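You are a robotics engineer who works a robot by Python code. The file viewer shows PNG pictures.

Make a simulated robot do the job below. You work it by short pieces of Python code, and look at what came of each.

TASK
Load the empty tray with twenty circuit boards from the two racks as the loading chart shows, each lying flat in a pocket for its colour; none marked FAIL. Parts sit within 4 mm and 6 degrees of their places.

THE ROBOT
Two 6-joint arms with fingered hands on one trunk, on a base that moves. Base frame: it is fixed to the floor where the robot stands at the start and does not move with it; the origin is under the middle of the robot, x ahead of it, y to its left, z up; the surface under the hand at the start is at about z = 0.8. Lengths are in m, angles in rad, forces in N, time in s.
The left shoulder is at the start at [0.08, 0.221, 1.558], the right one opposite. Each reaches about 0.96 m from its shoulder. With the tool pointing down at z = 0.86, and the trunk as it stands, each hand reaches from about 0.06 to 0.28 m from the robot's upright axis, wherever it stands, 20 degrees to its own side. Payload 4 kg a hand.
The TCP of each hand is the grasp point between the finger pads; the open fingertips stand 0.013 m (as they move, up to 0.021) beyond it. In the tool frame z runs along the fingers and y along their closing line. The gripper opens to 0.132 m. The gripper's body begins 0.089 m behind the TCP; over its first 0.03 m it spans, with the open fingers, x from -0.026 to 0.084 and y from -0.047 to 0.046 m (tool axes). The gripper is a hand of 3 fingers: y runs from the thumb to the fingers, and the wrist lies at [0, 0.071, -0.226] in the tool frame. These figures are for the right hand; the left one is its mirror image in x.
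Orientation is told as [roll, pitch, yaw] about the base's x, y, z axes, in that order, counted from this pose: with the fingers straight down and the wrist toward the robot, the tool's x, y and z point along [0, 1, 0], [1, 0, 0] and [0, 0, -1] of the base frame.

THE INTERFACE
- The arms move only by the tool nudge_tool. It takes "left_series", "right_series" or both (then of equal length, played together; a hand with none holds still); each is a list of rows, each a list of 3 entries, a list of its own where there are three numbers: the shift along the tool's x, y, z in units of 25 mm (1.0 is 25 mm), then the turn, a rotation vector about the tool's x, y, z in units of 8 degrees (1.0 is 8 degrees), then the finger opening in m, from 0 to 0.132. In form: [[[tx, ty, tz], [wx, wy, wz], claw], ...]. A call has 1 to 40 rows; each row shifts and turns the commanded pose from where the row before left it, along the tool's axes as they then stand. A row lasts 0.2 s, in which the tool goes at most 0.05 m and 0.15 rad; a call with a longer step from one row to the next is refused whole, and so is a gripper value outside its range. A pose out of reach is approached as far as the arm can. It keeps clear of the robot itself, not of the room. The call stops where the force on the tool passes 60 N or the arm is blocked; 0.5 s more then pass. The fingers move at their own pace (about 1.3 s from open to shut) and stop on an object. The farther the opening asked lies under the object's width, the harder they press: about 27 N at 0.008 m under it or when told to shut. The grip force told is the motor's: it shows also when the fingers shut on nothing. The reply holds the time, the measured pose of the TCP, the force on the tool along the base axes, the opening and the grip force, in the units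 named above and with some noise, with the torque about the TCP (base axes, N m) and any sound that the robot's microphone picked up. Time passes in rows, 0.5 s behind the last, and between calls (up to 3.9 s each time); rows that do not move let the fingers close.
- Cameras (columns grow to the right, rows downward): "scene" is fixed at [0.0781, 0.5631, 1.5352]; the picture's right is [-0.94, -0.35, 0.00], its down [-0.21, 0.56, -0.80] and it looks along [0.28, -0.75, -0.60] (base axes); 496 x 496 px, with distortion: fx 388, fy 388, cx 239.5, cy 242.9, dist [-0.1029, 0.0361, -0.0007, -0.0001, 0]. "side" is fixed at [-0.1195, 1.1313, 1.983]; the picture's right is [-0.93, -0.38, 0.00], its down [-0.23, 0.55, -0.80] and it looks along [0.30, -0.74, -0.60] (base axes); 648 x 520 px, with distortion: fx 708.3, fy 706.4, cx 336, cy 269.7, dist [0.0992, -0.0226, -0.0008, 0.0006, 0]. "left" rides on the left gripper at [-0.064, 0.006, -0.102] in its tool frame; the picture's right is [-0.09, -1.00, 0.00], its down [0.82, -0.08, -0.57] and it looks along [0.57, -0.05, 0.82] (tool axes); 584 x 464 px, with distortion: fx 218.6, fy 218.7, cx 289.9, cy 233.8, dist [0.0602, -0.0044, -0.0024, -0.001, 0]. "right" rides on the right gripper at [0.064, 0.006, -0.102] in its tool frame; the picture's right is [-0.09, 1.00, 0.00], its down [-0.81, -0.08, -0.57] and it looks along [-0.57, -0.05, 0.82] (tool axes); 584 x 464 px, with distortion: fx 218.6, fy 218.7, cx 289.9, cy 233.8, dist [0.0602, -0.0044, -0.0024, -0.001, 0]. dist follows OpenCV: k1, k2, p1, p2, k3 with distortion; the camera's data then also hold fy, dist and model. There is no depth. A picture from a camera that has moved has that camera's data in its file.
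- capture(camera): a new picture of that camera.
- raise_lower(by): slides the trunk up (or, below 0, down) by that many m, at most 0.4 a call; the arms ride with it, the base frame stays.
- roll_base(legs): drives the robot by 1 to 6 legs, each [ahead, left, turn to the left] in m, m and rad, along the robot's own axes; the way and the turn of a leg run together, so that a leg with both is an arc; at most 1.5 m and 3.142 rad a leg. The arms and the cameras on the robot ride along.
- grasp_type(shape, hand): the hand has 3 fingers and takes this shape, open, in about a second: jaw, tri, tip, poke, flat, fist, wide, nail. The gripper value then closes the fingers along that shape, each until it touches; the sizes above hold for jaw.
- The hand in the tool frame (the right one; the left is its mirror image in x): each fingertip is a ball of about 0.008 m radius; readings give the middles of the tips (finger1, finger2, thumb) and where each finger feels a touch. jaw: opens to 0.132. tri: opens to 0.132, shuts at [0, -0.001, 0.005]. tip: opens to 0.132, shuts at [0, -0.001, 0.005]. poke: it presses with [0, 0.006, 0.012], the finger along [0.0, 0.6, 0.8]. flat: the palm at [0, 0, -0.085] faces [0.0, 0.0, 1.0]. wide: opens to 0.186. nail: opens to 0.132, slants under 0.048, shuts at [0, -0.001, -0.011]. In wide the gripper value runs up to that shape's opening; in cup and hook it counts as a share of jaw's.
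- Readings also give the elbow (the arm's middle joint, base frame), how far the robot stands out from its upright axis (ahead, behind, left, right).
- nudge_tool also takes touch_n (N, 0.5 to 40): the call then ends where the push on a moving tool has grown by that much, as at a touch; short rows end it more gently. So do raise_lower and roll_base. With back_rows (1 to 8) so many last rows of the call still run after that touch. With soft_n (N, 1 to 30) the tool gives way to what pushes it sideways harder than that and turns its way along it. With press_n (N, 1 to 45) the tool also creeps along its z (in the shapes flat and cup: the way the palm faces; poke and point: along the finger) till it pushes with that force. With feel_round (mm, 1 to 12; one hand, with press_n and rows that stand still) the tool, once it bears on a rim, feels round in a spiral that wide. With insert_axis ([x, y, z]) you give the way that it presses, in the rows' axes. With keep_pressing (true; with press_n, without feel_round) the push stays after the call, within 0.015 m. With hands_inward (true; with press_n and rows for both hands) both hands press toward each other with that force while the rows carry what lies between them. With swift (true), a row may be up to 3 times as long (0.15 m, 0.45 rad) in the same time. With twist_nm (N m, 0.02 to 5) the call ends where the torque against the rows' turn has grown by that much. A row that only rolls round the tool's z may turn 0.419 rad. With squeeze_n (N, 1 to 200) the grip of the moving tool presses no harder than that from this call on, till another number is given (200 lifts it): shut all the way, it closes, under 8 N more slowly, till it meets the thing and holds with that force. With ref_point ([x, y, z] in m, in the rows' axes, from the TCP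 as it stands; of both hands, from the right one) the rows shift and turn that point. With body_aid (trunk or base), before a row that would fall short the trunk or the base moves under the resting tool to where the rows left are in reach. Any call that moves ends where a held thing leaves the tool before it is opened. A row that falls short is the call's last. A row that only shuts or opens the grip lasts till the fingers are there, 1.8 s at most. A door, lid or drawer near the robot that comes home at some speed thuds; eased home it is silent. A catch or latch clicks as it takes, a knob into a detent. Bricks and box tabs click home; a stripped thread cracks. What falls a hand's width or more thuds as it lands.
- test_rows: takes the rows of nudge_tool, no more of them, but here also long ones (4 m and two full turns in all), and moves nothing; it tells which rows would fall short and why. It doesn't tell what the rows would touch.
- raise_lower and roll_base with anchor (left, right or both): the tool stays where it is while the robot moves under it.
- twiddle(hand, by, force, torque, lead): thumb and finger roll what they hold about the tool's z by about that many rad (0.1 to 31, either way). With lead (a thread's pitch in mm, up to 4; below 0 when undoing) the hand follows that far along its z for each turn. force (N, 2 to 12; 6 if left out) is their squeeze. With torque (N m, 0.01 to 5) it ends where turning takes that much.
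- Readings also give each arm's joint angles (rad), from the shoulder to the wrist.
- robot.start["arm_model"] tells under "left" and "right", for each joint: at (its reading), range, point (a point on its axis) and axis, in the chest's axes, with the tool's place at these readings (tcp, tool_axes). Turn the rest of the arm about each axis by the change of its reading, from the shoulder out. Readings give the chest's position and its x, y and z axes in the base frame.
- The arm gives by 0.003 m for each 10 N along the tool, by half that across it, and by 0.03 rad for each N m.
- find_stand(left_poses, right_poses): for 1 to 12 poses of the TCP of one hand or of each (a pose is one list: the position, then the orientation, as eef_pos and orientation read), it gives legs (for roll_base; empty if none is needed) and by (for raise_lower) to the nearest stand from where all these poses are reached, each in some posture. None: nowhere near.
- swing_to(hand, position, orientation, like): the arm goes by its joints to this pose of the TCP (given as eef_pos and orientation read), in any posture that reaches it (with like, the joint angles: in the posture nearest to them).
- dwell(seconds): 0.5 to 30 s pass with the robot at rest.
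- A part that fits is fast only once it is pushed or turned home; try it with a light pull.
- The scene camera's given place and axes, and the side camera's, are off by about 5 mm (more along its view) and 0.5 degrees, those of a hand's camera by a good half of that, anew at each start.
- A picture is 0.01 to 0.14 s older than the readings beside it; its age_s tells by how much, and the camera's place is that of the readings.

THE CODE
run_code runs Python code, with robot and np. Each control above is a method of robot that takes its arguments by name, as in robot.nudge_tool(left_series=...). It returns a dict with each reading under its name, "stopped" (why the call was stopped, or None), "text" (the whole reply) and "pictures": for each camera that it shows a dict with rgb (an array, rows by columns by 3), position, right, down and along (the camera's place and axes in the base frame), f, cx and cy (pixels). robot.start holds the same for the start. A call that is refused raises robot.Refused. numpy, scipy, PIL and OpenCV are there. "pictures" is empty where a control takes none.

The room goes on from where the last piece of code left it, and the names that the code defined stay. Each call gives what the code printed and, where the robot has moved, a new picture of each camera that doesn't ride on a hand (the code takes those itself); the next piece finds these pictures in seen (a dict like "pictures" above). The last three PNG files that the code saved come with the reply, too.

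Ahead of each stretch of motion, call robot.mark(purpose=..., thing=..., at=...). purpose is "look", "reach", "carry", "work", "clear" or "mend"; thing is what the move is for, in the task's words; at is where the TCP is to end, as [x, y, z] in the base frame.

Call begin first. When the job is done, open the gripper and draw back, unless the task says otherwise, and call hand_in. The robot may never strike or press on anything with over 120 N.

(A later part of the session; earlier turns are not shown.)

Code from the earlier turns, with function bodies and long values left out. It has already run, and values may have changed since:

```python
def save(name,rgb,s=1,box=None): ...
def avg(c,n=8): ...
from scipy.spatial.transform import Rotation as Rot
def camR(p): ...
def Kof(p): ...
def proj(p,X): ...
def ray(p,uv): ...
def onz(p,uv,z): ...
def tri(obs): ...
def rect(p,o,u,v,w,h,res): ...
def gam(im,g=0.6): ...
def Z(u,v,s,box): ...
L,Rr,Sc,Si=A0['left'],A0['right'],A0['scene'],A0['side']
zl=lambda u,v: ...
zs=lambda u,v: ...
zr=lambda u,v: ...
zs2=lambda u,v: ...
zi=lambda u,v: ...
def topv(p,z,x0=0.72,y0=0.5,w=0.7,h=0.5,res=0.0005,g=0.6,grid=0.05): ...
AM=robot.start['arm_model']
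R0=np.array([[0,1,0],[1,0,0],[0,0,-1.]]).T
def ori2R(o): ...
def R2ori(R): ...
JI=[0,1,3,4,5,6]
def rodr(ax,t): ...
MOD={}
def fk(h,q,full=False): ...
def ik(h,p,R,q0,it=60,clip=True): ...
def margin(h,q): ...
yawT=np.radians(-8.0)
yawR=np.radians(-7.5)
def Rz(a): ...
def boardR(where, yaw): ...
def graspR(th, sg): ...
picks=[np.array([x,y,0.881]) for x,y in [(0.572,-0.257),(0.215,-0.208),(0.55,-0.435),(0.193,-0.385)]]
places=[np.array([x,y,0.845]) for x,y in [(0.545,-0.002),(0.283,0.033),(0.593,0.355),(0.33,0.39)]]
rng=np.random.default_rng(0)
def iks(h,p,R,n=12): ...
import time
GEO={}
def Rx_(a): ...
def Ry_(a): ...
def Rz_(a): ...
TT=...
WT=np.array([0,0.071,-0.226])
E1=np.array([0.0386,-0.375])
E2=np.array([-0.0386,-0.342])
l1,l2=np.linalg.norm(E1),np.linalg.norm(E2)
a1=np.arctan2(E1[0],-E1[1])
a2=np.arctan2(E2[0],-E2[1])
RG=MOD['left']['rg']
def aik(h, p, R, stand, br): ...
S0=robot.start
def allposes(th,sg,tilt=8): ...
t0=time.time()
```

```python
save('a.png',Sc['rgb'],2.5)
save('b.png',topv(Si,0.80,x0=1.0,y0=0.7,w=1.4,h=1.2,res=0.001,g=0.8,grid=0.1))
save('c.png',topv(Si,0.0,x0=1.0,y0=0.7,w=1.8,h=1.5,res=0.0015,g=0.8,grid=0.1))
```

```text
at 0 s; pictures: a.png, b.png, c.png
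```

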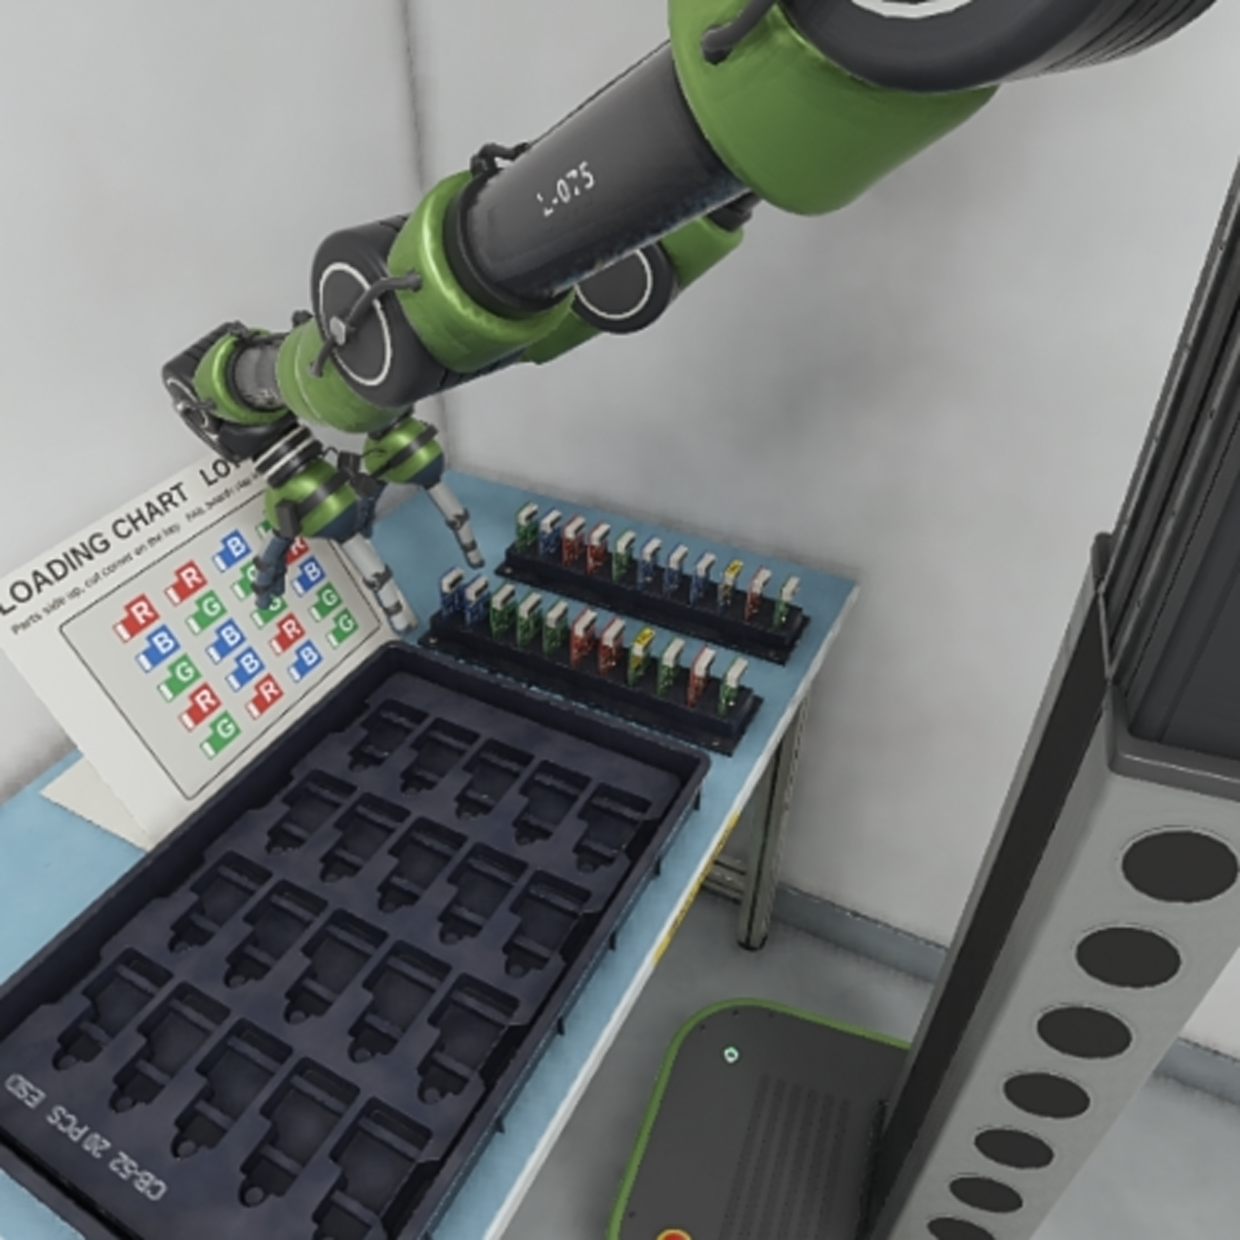

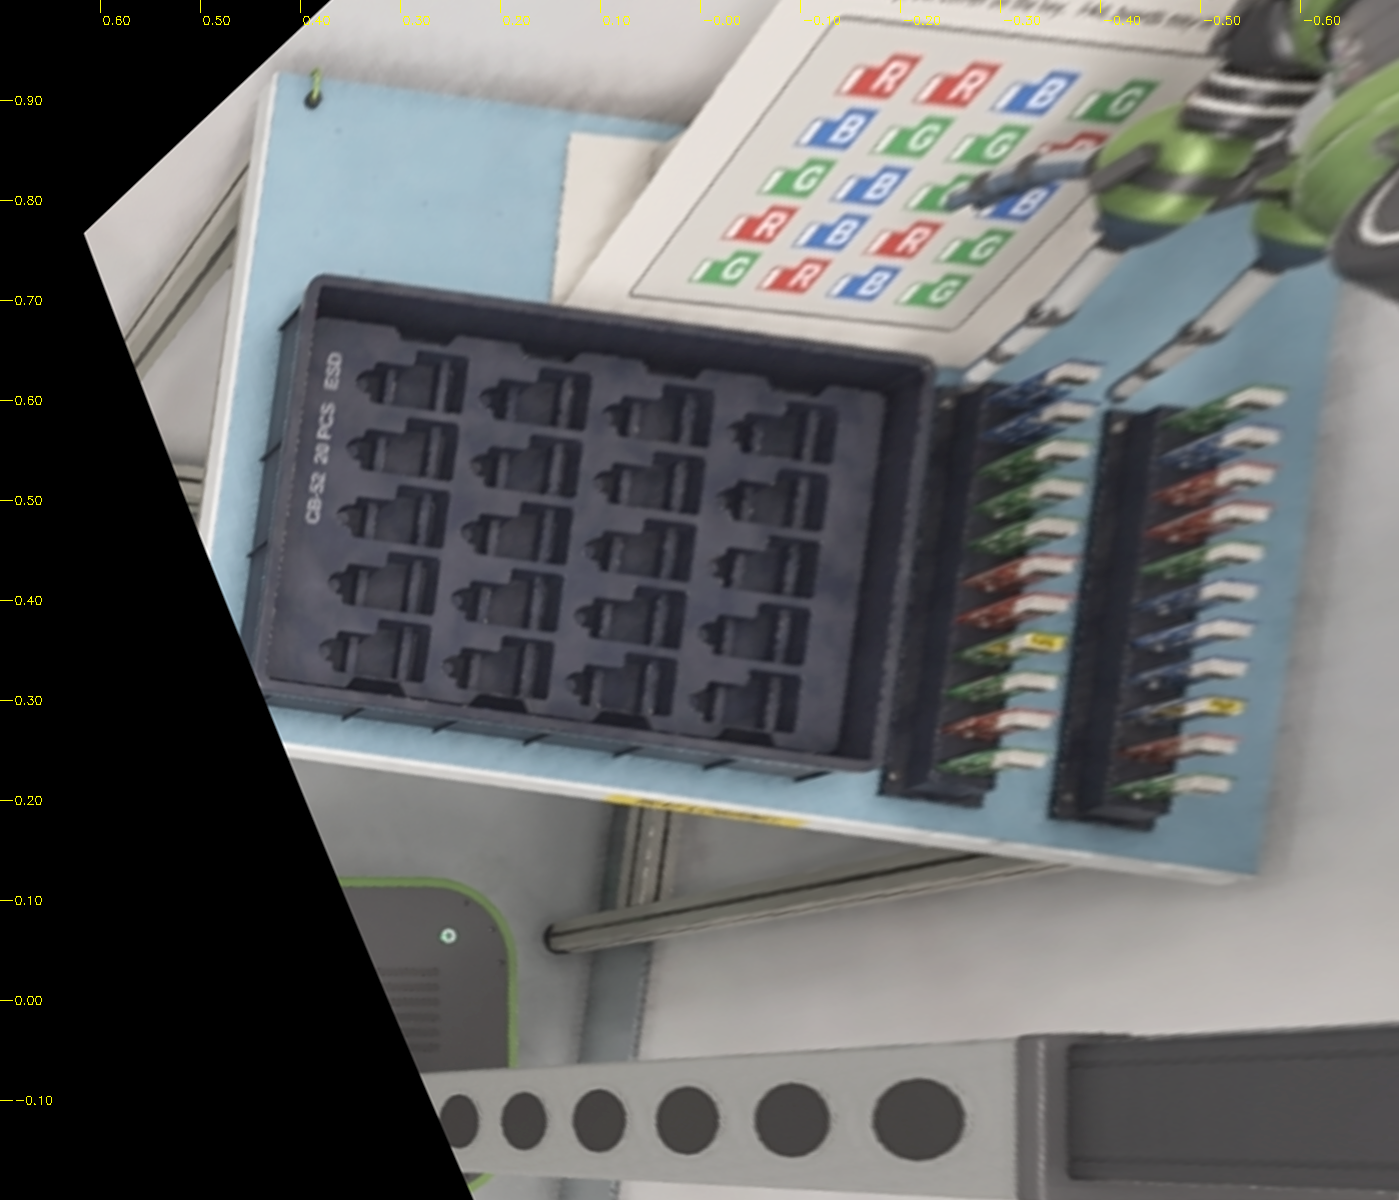

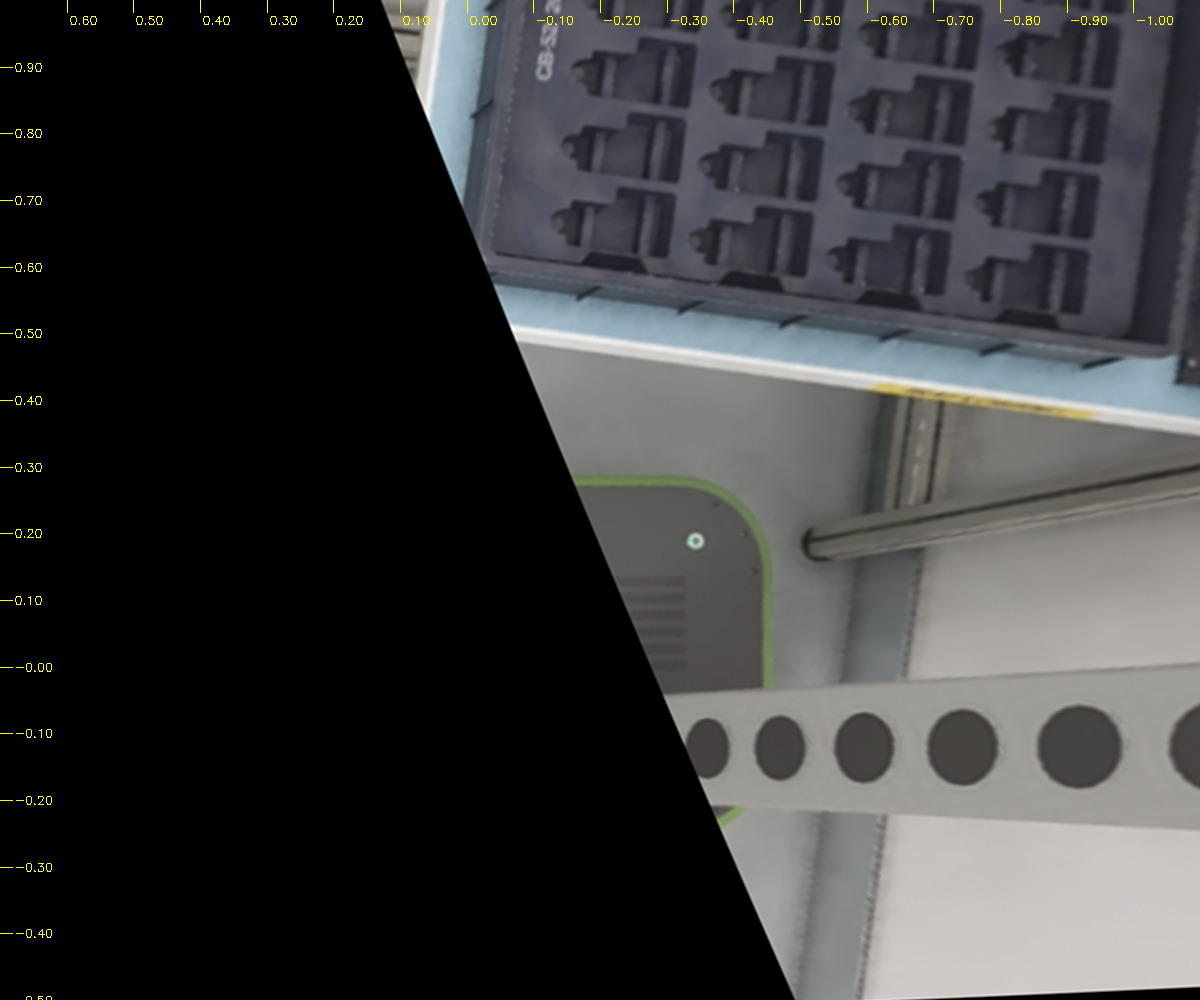

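```python
def slotp(k,i):  # k rack (0 near tray,1 far), i=0 is the far (+x) end
    a,b=picks[2*k],picks[2*k+1]; d=(b-a)/np.linalg.norm(b-a); return a+d*0.038*i
def pockp(r,c):  # r=0 far row, c=0 left column
    return (places[0]*(1-r/4)+places[1]*r/4)*(c/3)+(places[2]*(1-r/4)+places[3]*r/4)*(1-c/3)
def show(h,sg,th,tilt,stand,br):
    for k in (0,1):
        for i in (0,3,6,10):
            q,mg,el=aik(h,slotp(k,i),boardR('rack',yawR)@graspR(np.radians(th),sg),stand,br);print('slot',k,i,q.round(2),'%.2f'%mg.min(),el.round(2))
    for c in (3,2,1,0):
        for r in (0,2,4):
            q,mg,el=aik(h,pockp(r,c),boardR('tray',yawT)@graspR(np.radians(th+tilt),sg),stand,br);print('pock',r,c,q.round(2),'%.2f'%mg.min(),el.round(2))
show('left',-1,57,10,(0,-0.1,-0.2,1.44),1)
print()
show('left',-1,57,10,(-0.1,-0.05,-0.15,1.35),1)
```

```text
slot 0 0 [-0.57 -0.    1.51 -2.79  0.39 -1.57] 0.08 [0.15 0.07 1.06]
slot 0 3 [-0.8  -0.22  1.73  2.92  0.37 -0.94] -0.06 [0.1  0.14 1.07]
slot 0 6 [-1.18 -0.37  1.84  2.26  0.55 -0.17] 0.60 [0.1  0.2  1.08]
slot 0 10 [-1.84 -0.37  1.84  2.    1.12  0.3 ] 0.03 [0.17 0.19 1.08]
slot 1 0 [-0.86  0.39  0.99  2.65  0.27 -0.64] 0.21 [ 0.21 -0.05  1.11]
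slot 1 3 [-1.06  0.19  1.27  2.38  0.46 -0.32] 0.48 [ 0.16 -0.    1.08]
slot 1 6 [-1.32  0.09  1.4   2.18  0.67 -0.05] 0.55 [0.13 0.03 1.07]
slot 1 10 [-1.69  0.09  1.41  2.03  1.    0.2 ] 0.18 [0.1  0.03 1.07]
pock 0 3 [ 0.19 -0.05  1.7  -2.68  1.   -0.1 ] 0.19 [0.14 0.1  1.06]
pock 2 3 [ 0.25 -0.4   2.   -2.62  0.99 -0.19] 0.24 [0.01 0.09 1.08]
pock 4 3 [ 0.48 -0.75  2.18 -2.44  0.98 -0.54] 0.39 [-0.1   0.04  1.14]
pock 0 2 [ 0.49  0.04  1.61 -2.51  1.15 -0.4 ] 0.35 [0.17 0.12 1.07]
pock 2 2 [ 0.68 -0.27  1.91 -2.44  1.27 -0.56] 0.43 [0.07 0.07 1.07]
pock 4 2 [ 1.1  -0.52  2.08 -2.36  1.5  -0.93] 0.49 [ 0.03 -0.02  1.09]
pock 0 1 [ 0.73  0.21  1.39 -2.42  1.27 -0.63] 0.45 [0.22 0.16 1.08]
pock 2 1 [ 0.96 -0.05  1.7  -2.38  1.46 -0.76] 0.49 [0.14 0.11 1.06]
pock 4 1 [ 1.31 -0.22  1.87 -2.35  1.7  -1.01] 0.30 [0.1  0.06 1.07]
pock 0 0 [ 0.91  0.47  1.   -2.36  1.3  -0.85] 0.50 [0.28 0.23 1.12]
pock 2 0 [ 1.12  0.22  1.37 -2.36  1.54 -0.92] 0.47 [0.2  0.2  1.08]
pock 4 0 [ 1.4   0.09  1.55 -2.36  1.76 -1.09] 0.24 [0.15 0.17 1.07]

slot 0 0 [-0.55  0.31  1.37 -2.77  0.58 -1.58] 0.09 [0.13 0.06 1.01]
slot 0 3 [-0.7   0.06  1.7  -3.03  0.62 -1.29] -0.17 [0.05 0.11 0.98]
slot 0 6 [-0.93 -0.15  1.92  2.9   0.65 -0.91] -0.04 [0.   0.17 0.97]
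slot 0 10 [-1.4  -0.31  2.06  2.36  0.87 -0.3 ] 0.46 [0.01 0.23 0.98]
slot 1 0 [-0.79  0.74  0.66  3.04  0.26 -1.07] -0.18 [ 0.18 -0.07  1.1 ]
slot 1 3 [-0.95  0.45  1.17  2.8   0.5  -0.79] 0.07 [ 0.1  -0.02  1.03]
slot 1 6 [-1.14  0.28  1.42  2.57  0.67 -0.54] 0.29 [0.05 0.02 1.  ]
slot 1 10 [-1.46  0.17  1.57  2.31  0.9  -0.24] 0.41 [0.01 0.06 0.99]
pock 0 3 [ 0.02  0.27  1.57 -2.8   1.13  0.1 ] 0.07 [0.15 0.14 1.  ]
pock 2 3 [ 0.02 -0.07  1.99 -2.81  1.2   0.13] 0.06 [0.02 0.16 0.97]
pock 4 3 [ 0.03 -0.44  2.3  -2.79  1.14  0.1 ] 0.07 [-0.11  0.17  0.99]
pock 0 2 [ 0.27  0.32  1.51 -2.64  1.21 -0.14] 0.23 [0.16 0.17 1.01]
pock 2 2 [ 0.36 -0.02  1.93 -2.6   1.33 -0.17] 0.26 [0.04 0.16 0.97]
pock 4 2 [ 0.54 -0.35  2.23 -2.51  1.4  -0.33] 0.33 [-0.07  0.12  0.98]
pock 0 1 [ 0.49  0.44  1.33 -2.52  1.27 -0.36] 0.35 [0.2  0.22 1.03]
pock 2 1 [ 0.63  0.13  1.76 -2.47  1.46 -0.4 ] 0.39 [0.09 0.2  0.98]
pock 4 1 [ 0.87 -0.13  2.05 -2.39  1.63 -0.55] 0.38 [0.   0.15 0.97]
pock 0 0 [ 0.67  0.65  0.98 -2.42  1.28 -0.6 ] 0.44 [0.24 0.28 1.07]
pock 2 0 [ 0.83  0.33  1.48 -2.4   1.52 -0.59] 0.46 [0.14 0.26 1.01]
pock 4 0 [ 1.06  0.12  1.77 -2.34  1.73 -0.7 ] 0.27 [0.06 0.22 0.98]
at 0 s; pictures: none, as the robot has not moved
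```

```python
def stand_from_sh(sx,sy,hd,cz,h='left'):
    o=Rz_(hd)@np.array([0.0805,0.221*(1 if h=='left' else -1),0]);return (sx-o[0],sy-o[1],hd,cz)
SP=np.array([slotp(k,i)+[0,0,dz] for k in (0,1) for i in (0,2,5,8,10) for dz in (0,0.09)])
PP=np.array([pockp(r,c)+[0,0,dz] for c in range(4) for r in (0,2,4) for dz in (0,0.04)])
for th in [45,50,55,60,65]:
  for tilt in [5,12]:
    Rk=np.broadcast_to(boardR('rack',yawR)@graspR(np.radians(th),-1),(len(SP),3,3));Rt=np.broadcast_to(boardR('tray',yawT)@graspR(np.radians(th+tilt),-1),(len(PP),3,3))
    Pp=np.r_[SP,PP];RR=np.r_[Rk,Rt];res=[]
    for sx in np.arange(-0.15,0.25,0.025):
        for sy in np.arange(-0.15,0.3,0.025):
            for cz in np.arange(1.15,1.59,0.03):
                st=stand_from_sh(sx,sy,-0.25,cz)
                res.append([aik('left',Pp,RR,st,-1)[1].min(),sx,sy,cz])
    res=np.array(res);print(th,tilt,res[np.argsort(-res[:,0])[:3]].round(3).tolist())
```

```text
45 5 [[-0.079, 0.15, 0.125, 1.42], [-0.08, 0.1, 0.15, 1.45], [-0.088, 0.125, 0.125, 1.45]]
45 12 [[-0.052, 0.1, 0.025, 1.36], [-0.054, 0.1, 0.05, 1.39], [-0.067, 0.125, 0.05, 1.36]]
50 5 [[-0.067, 0.1, 0.05, 1.36], [-0.074, 0.125, 0.05, 1.36], [-0.083, 0.1, 0.025, 1.33]]
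50 12 [[-0.042, 0.175, 0.1, 1.54], [-0.051, 0.1, 0.025, 1.36], [-0.066, 0.075, 0.175, 1.39]]
55 5 [[-0.051, 0.175, 0.125, 1.51], [-0.068, 0.025, 0.175, 1.36], [-0.075, 0.1, 0.05, 1.36]]
55 12 [[-0.035, 0.075, 0.025, 1.36], [-0.055, -0.025, 0.15, 1.33], [-0.058, 0.075, -0.0, 1.33]]
60 5 [[-0.056, 0.15, 0.1, 1.51], [-0.061, -0.025, 0.15, 1.33], [-0.062, 0.075, -0.0, 1.33]]
60 12 [[-0.03, 0.05, -0.0, 1.33], [-0.037, 0.05, 0.025, 1.36], [-0.04, 0.025, 0.15, 1.36]]
65 5 [[-0.045, 0.05, -0.0, 1.33], [-0.053, -0.025, 0.15, 1.33], [-0.054, -0.0, 0.15, 1.36]]
65 12 [[-0.035, 0.05, 0.125, 1.33], [-0.038, -0.0, 0.15, 1.36], [-0.04, 0.1, 0.05, 1.51]]
at 0 s; pictures: none, as the robot has not moved
```

```python
SL=[(k,i) for k in (0,1) for i in range(11) if (k,i) not in [(0,7),(1,8)]]
PK=[(r,c) for r in range(5) for c in range(4)]
SPa=np.array([[slotp(k,i)+[0,0,dz] for dz in (0,0.09)] for k,i in SL]); PPa=np.array([[pockp(r,c)+[0,0,dz] for dz in (0,0.04)] for r,c in PK])
def margins(st,th,tilt,br=-1):
    a=aik('left',SPa,np.broadcast_to(boardR('rack',yawR)@graspR(np.radians(th),-1),(20,2,3,3)),st,br)[1].min((1,2))
    b=aik('left',PPa,np.broadcast_to(boardR('tray',yawT)@graspR(np.radians(th+tilt),-1),(20,2,3,3)),st,br)[1].min((1,2))
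    return a,b
G=[(sx,sy,cz) for sx in np.arange(-0.15,0.25,0.025) for sy in np.arange(-0.05,0.3,0.025) for cz in np.arange(1.2,1.59,0.03)]
MM=[margins(stand_from_sh(sx,sy,-0.15,cz),57,8) for sx,sy,cz in G]
MA=np.array([m[0] for m in MM]);MB=np.array([m[1] for m in MM]);G=np.array(G)
for m in [0.1,0.15,0.2]:
    n=np.minimum((MA>m).sum(1),(MB>m).sum(1)); print('margin',m)
    for j in np.argsort(-n)[:6]: print(G[j],n[j],[SL[i] for i in np.where(MA[j]<=m)[0]],[PK[i] for i in np.where(MB[j]<=m)[0]])
```

```text
margin 0.1
[-0.025  0.05   1.47 ] 16 [(0, 10), (1, 0), (1, 9), (1, 10)] [(0, 0), (0, 1), (1, 0), (2, 0)]
[-0.025 -0.05   1.35 ] 16 [(0, 8), (0, 9), (0, 10)] [(0, 0), (0, 1), (1, 0), (2, 0)]
[ 0.05 -0.05  1.41] 16 [(0, 9), (0, 10), (1, 9), (1, 10)] [(0, 0), (1, 0), (2, 0)]
[-0.025 -0.025  1.38 ] 16 [(0, 9), (0, 10)] [(0, 0), (0, 1), (1, 0), (2, 0)]
[0.025 0.05  1.44 ] 16 [(0, 9), (0, 10), (1, 9), (1, 10)] [(0, 0), (0, 3), (1, 0), (1, 3)]
[0.025 0.075 1.44 ] 16 [(0, 9), (0, 10), (1, 9), (1, 10)] [(0, 0), (0, 3), (1, 3), (2, 3)]
margin 0.15
[0.025 0.    1.44 ] 16 [(0, 9), (0, 10), (1, 9), (1, 10)] [(0, 0), (0, 1), (1, 0), (2, 0)]
[0.025 0.    1.41 ] 16 [(0, 9), (0, 10), (1, 9), (1, 10)] [(0, 0), (0, 3), (1, 0), (1, 3)]
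[0.025 0.025 1.44 ] 16 [(0, 9), (0, 10), (1, 9), (1, 10)] [(0, 0), (0, 3), (1, 0), (1, 3)]
[ 0.05  -0.025  1.41 ] 16 [(0, 9), (0, 10), (1, 9), (1, 10)] [(0, 0), (0, 3), (1, 0)]
[0.05 0.   1.41] 16 [(0, 9), (0, 10), (1, 9), (1, 10)] [(0, 0), (0, 3), (1, 0), (1, 3)]
[ 0.025 -0.025  1.41 ] 16 [(0, 9), (0, 10), (1, 9), (1, 10)] [(0, 0), (0, 3), (1, 0), (2, 0)]
margin 0.2
[0.025 0.    1.41 ] 15 [(0, 9), (0, 10), (1, 9), (1, 10)] [(0, 0), (0, 3), (1, 0), (1, 3), (2, 3)]
[-0.    -0.025  1.44 ] 15 [(0, 10), (1, 9), (1, 10)] [(0, 0), (0, 1), (1, 0), (2, 0), (3, 0)]
[0.025 0.025 1.44 ] 15 [(0, 9), (0, 10), (1, 7), (1, 9), (1, 10)] [(0, 0), (0, 3), (1, 0), (1, 3), (2, 3)]
[0.025 0.    1.47 ] 15 [(0, 9), (0, 10), (1, 7), (1, 9), (1, 10)] [(0, 0), (0, 1), (1, 0), (2, 0), (3, 0)]
[0.025 0.05  1.41 ] 15 [(0, 9), (0, 10), (1, 9), (1, 10)] [(0, 0), (0, 3), (1, 3), (2, 3), (3, 3)]
[ 0.05 -0.05  1.41] 15 [(0, 8), (0, 9), (0, 10), (1, 9), (1, 10)] [(0, 0), (0, 3), (1, 0), (2, 0), (4, 1)]
at 0 s; pictures: none, as the robot has not moved
```

```python
def wall_d(x,y): return (y+0.565+0.125*x)/np.hypot(1,.125)
def search(th,tilt):
    G=[];MA=[];MB=[]
    for sx in np.arange(-0.175,0.2,0.025):
        for sy in np.arange(0.0,0.3,0.025):
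            for cz in np.arange(1.2,1.56,0.03):
                for hd in [0,-0.2,-0.4]:
                    st=stand_from_sh(sx,sy,hd,cz)
                    rs=np.array(st[:2])+(Rz_(hd)@[0.08,-0.221,0])[:2]
                    if wall_d(*rs)<0.19 or st[0]>0.1: continue
                    a,b=margins(st,th,tilt);G.append(st);MA.append(a);MB.append(b)
    return np.array(G),np.array(MA),np.array(MB)
for th,tilt in [(52,10),(57,8),(62,6)]:
    G,MA,MB=search(th,tilt)
    best=[]
    ok=np.where(np.minimum((MA>0.1).sum(1),(MB>0.1).sum(1))>=4)[0]
    for i in ok:
        m=np.minimum(np.maximum(MA[i],MA[ok]).min(1),np.maximum(MB[i],MB[ok]).min(1)); j=m.argmax(); best.append((m[j],i,ok[j]))
    best.sort(reverse=True);print(th,tilt)
    for m,i,j in best[:8:2]:
        print('%.2f'%m,G[i],G[j],'counts',(MA[i]>=m).sum(),(MB[i]>=m).sum(),(MA[j]>=m).sum(),(MB[j]>=m).sum())
```

```text
52 10
0.25 [ 0.052 -0.151 -0.2    1.56 ] [-0.106 -0.046  0.     1.32 ] counts 4 17 19 4
0.25 [ 0.069 -0.171  0.     1.56 ] [-0.106 -0.046  0.     1.32 ] counts 6 16 19 4
0.25 [-0.185  0.003 -0.4    1.32 ] [ 0.069 -0.171  0.     1.53 ] counts 19 4 6 18
0.25 [-0.106 -0.046  0.     1.32 ] [ 0.069 -0.171  0.     1.53 ] counts 19 4 6 18
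57 8
0.24 [ 0.052 -0.101 -0.2    1.53 ] [-0.073  0.049 -0.2    1.2  ] counts 2 18 20 2
0.24 [-0.085  0.078 -0.4    1.2  ] [ 0.094 -0.121  0.     1.53 ] counts 20 2 2 18
0.24 [-0.11   0.078 -0.4    1.2  ] [ 0.094 -0.121  0.     1.53 ] counts 20 2 2 18
0.24 [ 0.002 -0.101 -0.2    1.5  ] [-0.056  0.029  0.     1.2  ] counts 5 17 19 3
62 6
0.25 [ 0.069 -0.146  0.     1.5  ] [-0.081  0.054  0.     1.2  ] counts 5 17 18 3
0.25 [-0.098  0.074 -0.2    1.2  ] [ 0.069 -0.146  0.     1.5  ] counts 18 3 5 17
0.25 [-0.123  0.074 -0.2    1.2  ] [ 0.069 -0.146  0.     1.5  ] counts 18 3 5 17
0.25 [ 0.027 -0.126 -0.2    1.5  ] [-0.081  0.054  0.     1.2  ] counts 5 17 18 3
at 0 s; pictures: none, as the robot has not moved
```

```python
from scipy.optimize import linear_sum_assignment as lsa
CH=['RRBG','BGGR','GBGB','RBRG','GRBG']; RC=['BBGGGRRxGRG','GBRRGBBBxRG']
same=np.array([[RC[k][i]==CH[r][c] for r,c in PK] for k,i in SL])
CZ=np.arange(1.2,1.57,0.03)
def pairm(base,opts,czs=CZ,br=-1):
    out=np.zeros((len(czs),len(opts),20,20))
    for a,cz in enumerate(czs):
        for b,(th,tilt) in enumerate(opts):
            A,B=margins((*base,cz),th,tilt,br);out[a,b]=np.minimum(A[:,None],B[None,:])
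    return out
def bottleneck(W):
    W=np.where(same,W,-9);lo,hi=-1,1
    for _ in range(10):
        m=(lo+hi)/2;r,c=lsa(-(W>=m).astype(float))
        if (W[r,c]>=m).all(): lo=m
        else: hi=m
    return lo
opts=[(52,10),(57,8),(62,8)]
res=[];t0=time.time()
for sx in np.arange(-0.075,0.13,0.025):
    for sy in np.arange(0.0,0.23,0.025):
        for hd in [-0.2,-0.4]:
            st=stand_from_sh(sx,sy,hd,1);rs=np.array(st[:2])+(Rz_(hd)@[0.08,-0.221,0])[:2]
            W=pairm(st[:3],opts).max((0,1));res.append([bottleneck(W),sx,sy,*st[:3],wall_d(*rs)])
res=np.array(res);print(res[np.argsort(-res[:,0])[:20]],time.time()-t0)
```

```text
[[ 0.25   0.     0.025 -0.16  -0.147 -0.4    0.16 ]
 [ 0.25   0.     0.025 -0.123 -0.176 -0.2    0.145]
 [ 0.24  -0.025  0.075 -0.185 -0.097 -0.4    0.207]
 [ 0.24  -0.025  0.075 -0.148 -0.126 -0.2    0.191]
 [ 0.24  -0.025  0.05  -0.185 -0.122 -0.4    0.182]
 [ 0.24  -0.025  0.05  -0.148 -0.151 -0.2    0.166]
 [ 0.24   0.     0.    -0.16  -0.172 -0.4    0.135]
 [ 0.24   0.     0.    -0.123 -0.201 -0.2    0.12 ]
 [ 0.238 -0.025  0.1   -0.148 -0.101 -0.2    0.216]
 [ 0.238 -0.025  0.1   -0.185 -0.072 -0.4    0.232]
 [ 0.236 -0.05   0.075 -0.21  -0.097 -0.4    0.204]
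 [ 0.236 -0.05   0.075 -0.173 -0.126 -0.2    0.188]
 [ 0.223  0.05   0.025 -0.073 -0.176 -0.2    0.151]
 [ 0.223  0.05   0.025 -0.11  -0.147 -0.4    0.166]
 [ 0.215  0.025  0.    -0.098 -0.201 -0.2    0.123]
 [ 0.215  0.025  0.    -0.135 -0.172 -0.4    0.139]
 [ 0.213  0.05   0.05  -0.11  -0.122 -0.4    0.191]
 [ 0.213  0.05   0.05  -0.073 -0.151 -0.2    0.176]
 [ 0.213  0.125  0.075 -0.035 -0.097 -0.4    0.225]
 [ 0.207  0.025  0.025 -0.098 -0.176 -0.2    0.148]] 3.551705837249756
at 0 s; pictures: none, as the robot has not moved
```

```python
def clear_m(el,w,st):
    H=Rz_(st[2]);m=9
    for t,rad in [(0,0.085),(0.5,0.06)]:
        p=el*(1-t)+w*t
        l=(p-np.array([st[0],st[1],0]))@H
        d=np.hypot(np.maximum(np.abs(l[...,0]+0.12)-0.07,0),np.maximum(np.abs(l[...,1])-0.11,0))
        dt=np.hypot(np.maximum(0.17+0.125*p[...,1]-p[...,0],0),np.maximum(p[...,2]-0.89,0))
        m=np.minimum(m,np.minimum(d-rad,dt-rad)*5+0.05)
    return m
def pm(P_,R_,st,br):
    q,mg,el=aik('left',P_,R_,st,br);return np.minimum(mg.min(-1),clear_m(el,P_+R_@WT,st))
def margins(st,th,tilt,br=-1):
    a=pm(SPa,np.broadcast_to(boardR('rack',yawR)@graspR(np.radians(th),-1),(20,2,3,3)),st,br).min(1)
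    b=pm(PPa,np.broadcast_to(boardR('tray',yawT)@graspR(np.radians(th+tilt),-1),(20,2,3,3)),st,br).min(1)
    return a,b
import itertools
res=[];t0=time.time();opts=[(57,8)]
for sx in np.arange(-0.075,0.13,0.025):
    for sy in np.arange(0.025,0.23,0.025):
        for hd in [0,-0.15,-0.3]:
            st=stand_from_sh(sx,sy,hd,1);rs=np.array(st[:2])+(Rz_(hd)@[0.08,-0.221,0])[:2]
            if wall_d(*rs)<0.19: continue
            W=pairm(st[:3],opts).max(1);b=bottleneck(W.max(0))
            if b<0.08: continue
            b2=max((bottleneck(W[list(c)].max(0)),c) for c in itertools.combinations(range(len(CZ)),2))
            b3=max((bottleneck(W[list(c)].max(0)),c) for c in itertools.combinations(range(len(CZ)),3))
            res.append([b,b2[0],*CZ[list(b2[1])],b3[0],*CZ[list(b3[1])],sx,sy,*st[:3],wall_d(*rs)])
res=np.array(res);print(res[np.argsort(-res[:,1])[:10]],'\n',res[np.argsort(-res[:,4])[:10]],time.time()-t0)
```

```text
[[ 0.127  0.074  1.35   1.53   0.127  1.35   1.53   1.56   0.     0.1   -0.08  -0.121  0.     0.221]
 [ 0.1    0.039  1.32   1.56   0.094  1.32   1.35   1.56   0.     0.075 -0.08  -0.146  0.     0.196]
 [ 0.096  0.035  1.35   1.53   0.092  1.32   1.41   1.56   0.025  0.125 -0.055 -0.096  0.     0.249]
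 [ 0.164  0.031  1.29   1.5    0.117  1.29   1.41   1.53  -0.025  0.1   -0.105 -0.121  0.     0.218]
 [ 0.125  0.031  1.29   1.5    0.092  1.29   1.41   1.53  -0.025  0.1   -0.167 -0.087 -0.3    0.222]
 [ 0.156  0.031  1.29   1.5    0.117  1.29   1.41   1.53  -0.025  0.1   -0.138 -0.106 -0.15   0.215]
 [ 0.141  0.008  1.26   1.47   0.068  1.23   1.38   1.5   -0.05   0.1   -0.131 -0.121  0.     0.215]
 [ 0.141  0.008  1.26   1.47   0.068  1.23   1.38   1.5   -0.05   0.1   -0.163 -0.106 -0.15   0.212]
 [ 0.141  0.008  1.26   1.47   0.068  1.23   1.38   1.5   -0.05   0.1   -0.192 -0.087 -0.3    0.219]
 [ 0.154 -0.002  1.26   1.44   0.123  1.26   1.38   1.53  -0.025  0.075 -0.138 -0.131 -0.15   0.19 ]] 
 [[ 0.186 -0.002  1.26   1.44   0.137  1.26   1.38   1.53  -0.025  0.075 -0.105 -0.146  0.     0.193]
 [ 0.127  0.074  1.35   1.53   0.127  1.35   1.53   1.56   0.     0.1   -0.08  -0.121  0.     0.221]
 [ 0.154 -0.002  1.26   1.44   0.123  1.26   1.38   1.53  -0.025  0.075 -0.138 -0.131 -0.15   0.19 ]
 [ 0.164  0.031  1.29   1.5    0.117  1.29   1.41   1.53  -0.025  0.1   -0.105 -0.121  0.     0.218]
 [ 0.156  0.031  1.29   1.5    0.117  1.29   1.41   1.53  -0.025  0.1   -0.138 -0.106 -0.15   0.215]
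 [ 0.135 -0.002  1.26   1.44   0.1    1.26   1.41   1.53  -0.025  0.075 -0.167 -0.112 -0.3    0.197]
 [ 0.1    0.039  1.32   1.56   0.094  1.32   1.35   1.56   0.     0.075 -0.08  -0.146  0.     0.196]
 [ 0.125  0.031  1.29   1.5    0.092  1.29   1.41   1.53  -0.025  0.1   -0.167 -0.087 -0.3    0.222]
 [ 0.096  0.035  1.35   1.53   0.092  1.32   1.41   1.56   0.025  0.125 -0.055 -0.096  0.     0.249]
 [ 0.141  0.008  1.26   1.47   0.068  1.23   1.38   1.5   -0.05   0.1   -0.163 -0.106 -0.15   0.212]] 2.5710959434509277
at 0 s; pictures: none, as the robot has not moved
```

```python
def gen(th,tilt):
    G=[];MA=[];MB=[]
    for sx in np.arange(-0.175,0.23,0.025):
        for sy in np.arange(0.0,0.3,0.025):
            for cz in np.arange(1.26,1.56,0.03):
                for hd in [0,-0.2]:
                    st=stand_from_sh(sx,sy,hd,cz)
                    rs=np.array(st[:2])+(Rz_(hd)@[0.08,-0.221,0])[:2]
                    if wall_d(*rs)<0.185 or st[0]>0.12: continue
                    a,b=margins(st,th,tilt);G.append(st);MA.append(a);MB.append(b)
    return np.array(G),np.array(MA),np.array(MB)
def feas(Ms,m):
    W=np.zeros((20,20),bool)
    for a,b in Ms: W|=(a>=m)[:,None]&(b>=m)[None,:]
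    W&=same; r,c=lsa(-W.astype(float)); return W[r,c].all()
t0=time.time()
for th,tilt in [(52,10),(57,8),(62,8)]:
    G,MA,MB=gen(th,tilt)
    for m in [0.2,0.17,0.14,0.11,0.08]:
        a=MA>=m;b=MB>=m;ok=np.where(np.minimum(a.sum(1),b.sum(1))>=2)[0];sol=[]
        n=np.minimum(a.sum(1),b.sum(1))
        for i in ok:
            js=ok[(a[i]|a[ok]).all(1)&(b[i]|b[ok]).all(1)&(n[i]+n[ok]>=20)&(ok>i)]
            for j in js:
                if feas([(MA[i],MB[i]),(MA[j],MB[j])],m): sol.append((i,j))
        if sol:
            print(th,tilt,m,len(sol))
            for i,j in sol[::max(1,len(sol)//5)]: print('   ',G[i],G[j],a[i].sum(),b[i].sum(),a[j].sum(),b[j].sum())
            break
print(time.time()-t0)
```

```text
52 10 0.14 188
    [-0.106 -0.146  0.     1.38 ] [-0.081  0.054  0.     1.35 ] 20 13 13 10
    [-0.106 -0.146  0.     1.38 ] [ 0.002  0.074 -0.2    1.38 ] 20 13 7 10
    [-0.148 -0.126 -0.2    1.38 ] [0.044 0.029 0.    1.38 ] 20 13 7 10
    [-0.081 -0.146  0.     1.38 ] [-0.073  0.049 -0.2    1.35 ] 20 14 15 10
    [-0.123 -0.126 -0.2    1.38 ] [-0.056  0.054  0.     1.35 ] 20 14 13 10
    [-0.123 -0.126 -0.2    1.38 ] [ 0.002  0.074 -0.2    1.41 ] 20 14 7 11
57 8 0.14 120
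    [-0.156  0.054  0.     1.29 ] [-0.106 -0.146  0.     1.38 ] 15 6 19 14
    [-0.131 -0.146  0.     1.38 ] [-0.106  0.054  0.     1.35 ] 20 13 10 10
    [-0.131 -0.146  0.     1.38 ] [-0.031  0.054  0.     1.44 ] 20 13 7 11
    [-0.173 -0.126 -0.2    1.38 ] [-0.106  0.054  0.     1.35 ] 20 13 10 10
    [-0.173 -0.126 -0.2    1.38 ] [-0.031  0.054  0.     1.44 ] 20 13 7 11
62 8 0.14 24
    [-0.18   0.054  0.     1.26 ] [-0.106 -0.146  0.     1.38 ] 15 6 18 14
    [-0.18   0.054  0.     1.26 ] [-0.081 -0.146  0.     1.41 ] 15 6 16 14
    [-0.223  0.074 -0.2    1.26 ] [-0.106 -0.146  0.     1.41 ] 15 6 17 14
    [-0.156  0.054  0.     1.29 ] [-0.106 -0.146  0.     1.38 ] 15 6 18 14
    [-0.156  0.054  0.     1.29 ] [-0.081 -0.146  0.     1.41 ] 15 6 16 14
    [-0.198  0.074 -0.2    1.29 ] [-0.106 -0.146  0.     1.41 ] 15 6 17 14
10.243252038955688
at 0 s; pictures: none, as the robot has not moved
```

```python
def tab(st,th,tilt):
    a,b=margins(st,th,tilt);d=dict(zip(SL,a));print(st,th,tilt)
    for k in (0,1): print('  rack',k,' '.join('%5.2f'%d.get((k,i),np.nan) for i in range(11)))
    print(b.reshape(5,4).round(2))
tab((-0.1,-0.14,0,1.38),55,8)
tab((-0.1,-0.14,0,1.45),55,8)
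tab((-0.02,0.03,0,1.41),55,8)
tab((0.04,-0.1,0,1.47),55,8)
X=np.array([np.r_[p['position'],p['along']] for p in [robot.capture(camera='left')['pictures']['left'] for i in range(10)]]);print(X.std(0)*1000)
r=robot.capture(camera='left');print(r.keys())
```

```text
(-0.1, -0.14, 0, 1.38) 55 8
  rack 0  0.40  0.37  0.35  0.34  0.39  0.46  0.38   nan  0.26  0.22  0.19
  rack 1  0.48  0.49  0.45  0.41  0.39  0.40  0.45  0.42   nan  0.26  0.15
[[-1.1   0.38  0.15 -0.07]
 [ 0.16  0.35  0.14 -0.09]
 [ 0.5   0.35  0.15 -0.08]
 [ 0.37  0.38  0.2  -0.04]
 [ 0.26  0.29  0.28  0.04]]
(-0.1, -0.14, 0, 1.45) 55 8
  rack 0  0.59  0.55  0.53  0.52  0.49  0.48  0.51   nan  0.45  0.30  0.00
  rack 1 -0.28  0.30  0.52  0.60  0.57  0.52  0.41  0.27   nan  0.03 -0.07
[[-2.1  -0.27  0.29  0.05]
 [-0.9   0.5   0.27  0.03]
 [ 0.18  0.49  0.29  0.04]
 [ 0.51  0.53  0.34  0.09]
 [ 0.39  0.42  0.36  0.12]]
(-0.02, 0.03, 0, 1.41) 55 8
  rack 0  0.55  0.51  0.48  0.45  0.44  0.44  0.34   nan  0.11  0.01 -0.07
  rack 1 -1.86 -1.31 -0.81 -0.38  0.05 -0.10 -0.12 -0.10   nan -0.04  0.01
[[ 0.3   0.08 -0.11  0.13]
 [ 0.31  0.1  -0.11  0.18]
 [ 0.35  0.14 -0.13  0.23]
 [ 0.41  0.23 -0.11  0.31]
 [ 0.3  -0.04 -0.02  0.31]]
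(0.04, -0.1, 0, 1.47) 55 8
  rack 0  0.54  0.49  0.48  0.50  0.45  0.19 -0.02   nan -0.02 -0.13 -0.11
  rack 1  0.12  0.15  0.10  0.03 -0.04 -0.12 -0.09 -0.03   nan -0.08 -0.14
[[ 0.47  0.44  0.21 -0.07]
 [ 0.55  0.48  0.27 -0.05]
 [ 0.43  0.52  0.19  0.01]
 [ 0.32  0.39 -0.08  0.11]
 [ 0.2   0.26 -0.22 -0.06]]
[0. 0. 0. 0. 0. 0.]
dict_keys(['stopped', 'text', 'taken', 'pictures'])
at 0 s; pictures: none, as the robot has not moved
```

```python
def aiku(P_,R_,st,mode):
    q,mg,el=aik('left',P_,R_,st,-1 if mode==0 else 1)
    if mode==0: q[...,5]=q[...,5]%(2*np.pi); mg[...,5]=3.0-q[...,5]
    elif mode==1: q[...,3]=q[...,3]%(2*np.pi); mg[...,3]=2.862-q[...,3]
    else: q[...,3]=q[...,3]%(2*np.pi)-2*np.pi; mg[...,3]=2.862+q[...,3]
    mg[...,4]=np.minimum(mg[...,4],np.abs(q[...,4])-0.1)
    return q,mg,el
def pm(P_,R_,st,mode):
    q,mg,el=aiku(P_,R_,st,mode);return np.minimum(mg.min(-1),clear_m(el,P_+R_@WT,st))
def margins(st,th,tilt,mode=0):
    a=pm(SPa,np.broadcast_to(boardR('rack',yawR)@graspR(np.radians(th),-1),(20,2,3,3)),st,mode).min(1)
    b=pm(PPa,np.broadcast_to(boardR('tray',yawT)@graspR(np.radians(th+tilt),-1),(20,2,3,3)),st,mode).min(1)
    return a,b
def gen(th,tilt):
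    G=[];MA=[];MB=[]
    for sx in np.arange(-0.15,0.2,0.025):
        for sy in np.arange(-0.1,0.4,0.025):
            for cz in np.arange(1.29,1.56,0.04):
                for hd in [0,-0.3,-0.6,-0.9]:
                    st=stand_from_sh(sx,sy,hd,cz)
                    rs=np.array(st[:2])+(Rz_(hd)@[0.08,-0.221,0])[:2]
                    if wall_d(*rs)<0.18 or st[0]>0.12 or wall_d(*st[:2])<0.38: continue
                    for mode in (0,1,2):
                        a,b=margins(st,th,tilt,mode)
                        if min((a>0.1).sum(),(b>0.1).sum())>=2: G.append((*st,mode));MA.append(a);MB.append(b)
    return np.array(G),np.array(MA),np.array(MB)
t0=time.time();GEN={}
for th,tilt in [(55,8),(60,12)]:
    G,MA,MB=GEN[th,tilt]=gen(th,tilt)
    for m in [0.2,0.17,0.14,0.11,0.08]:
        a=MA>=m;b=MB>=m;ok=np.where(np.minimum(a.sum(1),b.sum(1))>=2)[0];sol=[]
        n=np.minimum(a.sum(1),b.sum(1))
        for i in ok:
            js=ok[(a[i]|a[ok]).all(1)&(b[i]|b[ok]).all(1)&(n[i]+n[ok]>=20)&(ok>i)]
            for j in js:
                if feas([(MA[i],MB[i]),(MA[j],MB[j])],m): sol.append((i,j))
        if sol:
            print(th,tilt,m,len(sol))
            for i,j in sol[::max(1,len(sol)//8)]: print('   ',G[i],G[j],a[i].sum(),b[i].sum(),a[j].sum(),b[j].sum())
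            if len(sol)>20: break
print(time.time()-t0)
```

```text
55 8 0.14 79
    [-0.266 -0.112 -0.6    1.45   0.   ] [-0.006 -0.146  0.     1.41   0.   ] 18 12 14 14
    [-0.266 -0.112 -0.6    1.45   0.   ] [-0.017 -0.087 -0.3    1.45   0.   ] 18 12 10 13
    [-0.273 -0.124 -0.9    1.37   0.   ] [-0.191  0.013 -0.6    1.37   0.   ] 15 11 18 11
    [-0.273 -0.099 -0.9    1.41   0.   ] [-0.191 -0.012 -0.6    1.33   0.   ] 17 12 20 10
    [-0.273 -0.099 -0.9    1.41   0.   ] [-0.191  0.038 -0.6    1.41   0.   ] 17 12 14 10
    [-0.273 -0.099 -0.9    1.41   0.   ] [-0.166  0.013 -0.6    1.37   0.   ] 17 12 17 10
    [-0.273 -0.099 -0.9    1.41   0.   ] [-0.141  0.038 -0.6    1.37   0.   ] 17 12 17 10
    [-0.248 -0.074 -0.9    1.45   0.   ] [-0.191 -0.012 -0.6    1.33   0.   ] 15 12 20 10
    [-0.216  0.013 -0.6    1.33   0.   ] [-0.223 -0.074 -0.9    1.45   0.   ] 20 9 15 12
60 12 0.17 3
    [-0.273 -0.124 -0.9    1.41   0.   ] [-0.106 -0.096  0.     1.33   0.   ] 14 11 20 10
    [-0.273 -0.124 -0.9    1.41   0.   ] [-0.167 -0.062 -0.3    1.33   0.   ] 14 11 20 10
    [-0.273 -0.124 -0.9    1.41   0.   ] [-0.216 -0.012 -0.6    1.33   0.   ] 14 11 20 10
60 12 0.14 222
    [-0.298 -0.124 -0.9    1.37   0.   ] [-0.131 -0.096  0.     1.33   0.   ] 16 12 19 10
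    [-0.298 -0.124 -0.9    1.37   0.   ] [-0.216  0.013 -0.6    1.37   0.   ] 16 12 17 10
    [-0.298 -0.099 -0.9    1.41   0.   ] [-0.106 -0.096  0.     1.33   0.   ] 16 12 20 10
    [-0.273 -0.124 -0.9    1.41   0.   ] [-0.273  0.051 -0.9    1.33   0.   ] 14 12 19 10
    [-0.273 -0.099 -0.9    1.41   0.   ] [-0.241  0.013 -0.6    1.33   0.   ] 15 13 19 10
    [-0.273 -0.099 -0.9    1.45   0.   ] [-0.167 -0.087 -0.3    1.33   0.   ] 13 12 20 11
    [-0.131 -0.071  0.     1.33   0.   ] [-0.248 -0.124 -0.9    1.41   0.   ] 19 10 13 12
    [-0.248 -0.124 -0.9    1.41   0.   ] [-0.191  0.013 -0.6    1.33   0.   ] 13 12 20 10
    [-0.248 -0.099 -0.9    1.45   0.   ] [-0.081 -0.096  0.     1.33   0.   ] 13 13 20 10
26.97408175468445
at 0 s; pictures: none, as the robot has not moved
```

```python
def pm(P_,R_,st,mode):
    q,mg,el=aiku(P_,R_,st,mode);mg[...,2]=np.minimum(2.5656-q[...,2],mg[...,2]-0.15*(q[...,2]<1.5));return np.minimum(mg.min(-1),clear_m(el,P_+R_@WT,st))
def feasW(W):
    W=W&same; 
    if not (W.any(0).all() and W.any(1).all()): return False
    r,c=lsa(-W.astype(float)); return W[r,c].all()
t0=time.time()
for th,tilt in [(52,8),(55,8),(58,10)]:
    B=[(x,y) for x in np.arange(-0.16,0.09,0.02) for y in np.arange(-0.16,0.01,0.02) if wall_d(x+0.08,y-0.221)>0.185]
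    CZ=np.arange(1.32,1.57,0.04)
    WW=np.array([pairm((x,y,0),[(th,tilt)],CZ,0)[:,0] for x,y in B])
    for m in [0.18,0.15,0.12,0.09]:
        Wb=WW>=m;sol=[]
        any0=Wb.any(1)
        for i in range(len(B)):
            for j in range(len(B)):
                if not feasW(any0[i]|any0[j]): continue
                for a in range(len(CZ)):
                    for b in range(a+1,len(CZ)):
                        for c in (a,b):
                            if feasW(Wb[i,a]|Wb[i,b]|Wb[j,c]): sol.append((*B[i],CZ[a],CZ[b],*B[j],CZ[c]))
        if sol:
            sol=np.array(sol);print(th,tilt,m,len(sol),time.time()-t0);print(sol[::max(1,len(sol)//8)]);break
```

```text
52 8 0.12 135 0.998103141784668
[[-0.16 -0.14  1.44  1.48 -0.   -0.1   1.44]
 [-0.16 -0.14  1.44  1.48  0.06 -0.16  1.44]
 [-0.16 -0.14  1.44  1.48  0.08 -0.1   1.44]
 [-0.1  -0.14  1.4   1.52 -0.02 -0.08  1.4 ]
 [-0.1  -0.14  1.4   1.52  0.02 -0.08  1.4 ]
 [-0.1  -0.14  1.4   1.52  0.06 -0.12  1.4 ]
 [-0.1  -0.12  1.4   1.52 -0.04 -0.08  1.4 ]
 [-0.1  -0.12  1.4   1.52  0.04 -0.16  1.4 ]
 [-0.1  -0.12  1.4   1.52  0.08 -0.14  1.4 ]]
55 8 0.09 460 2.071546792984009
[[-0.16 -0.14  1.44  1.48 -0.   -0.12  1.44]
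 [-0.14 -0.14  1.36  1.48 -0.   -0.14  1.36]
 [-0.14 -0.14  1.4   1.48  0.06 -0.12  1.4 ]
 [-0.12 -0.14  1.36  1.48 -0.02 -0.1   1.36]
 [-0.12 -0.14  1.4   1.48  0.04 -0.12  1.4 ]
 [-0.1  -0.14  1.36  1.52 -0.08 -0.04  1.36]
 [-0.1  -0.14  1.4   1.52 -0.   -0.08  1.4 ]
 [-0.1  -0.14  1.36  1.52  0.06 -0.04  1.36]
 [-0.06 -0.08  1.32  1.48 -0.14 -0.14  1.48]]
58 10 0.09 127 2.8056585788726807
[[-0.12 -0.14  1.36  1.52 -0.14 -0.    1.36]
 [-0.12 -0.14  1.36  1.52 -0.08 -0.    1.36]
 [-0.12 -0.14  1.4   1.52 -0.04 -0.1   1.4 ]
 [-0.12 -0.14  1.4   1.52 -0.02 -0.08  1.4 ]
 [-0.12 -0.14  1.36  1.52 -0.   -0.06  1.36]
 [-0.12 -0.14  1.36  1.52  0.02 -0.06  1.36]
 [-0.12 -0.14  1.36  1.52  0.04 -0.06  1.36]
 [-0.12 -0.14  1.4   1.52  0.06 -0.08  1.4 ]
 [-0.12 -0.14  1.36  1.52  0.08 -0.08  1.36]]
at 0 s; pictures: none, as the robot has not moved
```

```python
robot.mark(purpose='reach',thing='first circuit board',at=[0.587,-0.041,0.986])
r=robot.grasp_type(shape='tip',hand='left');print(r['text'])
p=robot.capture(camera='left')['pictures']['left'];save('a.png',p['rgb'],2)
```

```text
time: 0.9
left_eef_pos: [0.5876, -0.0409, 0.9857]
left_orientation: [0.003, 0.005, 0.001]
left_contact_force: [0.2, -1.2, 0.0]
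left_ft_torque: [-0.04, 0.01, 0.02]
left_finger_gap: 0.1321
left_gripper_force: 0.1
left_shape: tip
left_fingertips: [[-0.0123, 0.0741, 0.0047], [0.0121, 0.074, 0.0052], [0.0002, -0.0749, 0.004]]
left_joint angles: [-0.428, 0.894, 0.0, 0.368, 0.284, -1.901, 0.431]
left_elbow: [0.3675, 0.0902, 1.3528]
right_eef_pos: [0.6007, -0.2207, 0.9425]
right_orientation: [0.0, 0.003, -0.001]
right_contact_force: [1.3, 0.5, 0.4]
right_ft_torque: [-0.02, 0.0, 0.0]
right_finger_gap: 0.1318
right_gripper_force: 0.1
right_shape: jaw
right_fingertips: [[0.0121, 0.0737, 0.0046], [-0.0124, 0.0743, 0.0059], [0.0004, -0.0746, 0.0039]]
right_joint angles: [0.0, 0.679, 0.0, 0.646, 0.0, -2.021, 0.0]
right_elbow: [0.3467, -0.2199, 1.2906]
trunk travel left (down, up): [-0.811, 0.029]
robot x, y, heading: [-0.0007, 0.0033, -0.004]
stands out: [0.726, 0.29, 0.315, 0.294]
chest position: [0.0061, -0.0014, 1.5592]
chest axes: [[1.0, 0.0, -0.0036], [0.0, 1.0, 0.0007], [0.0036, -0.0007, 1.0]]
at 1 s; pictures: scene, side, a.png
```

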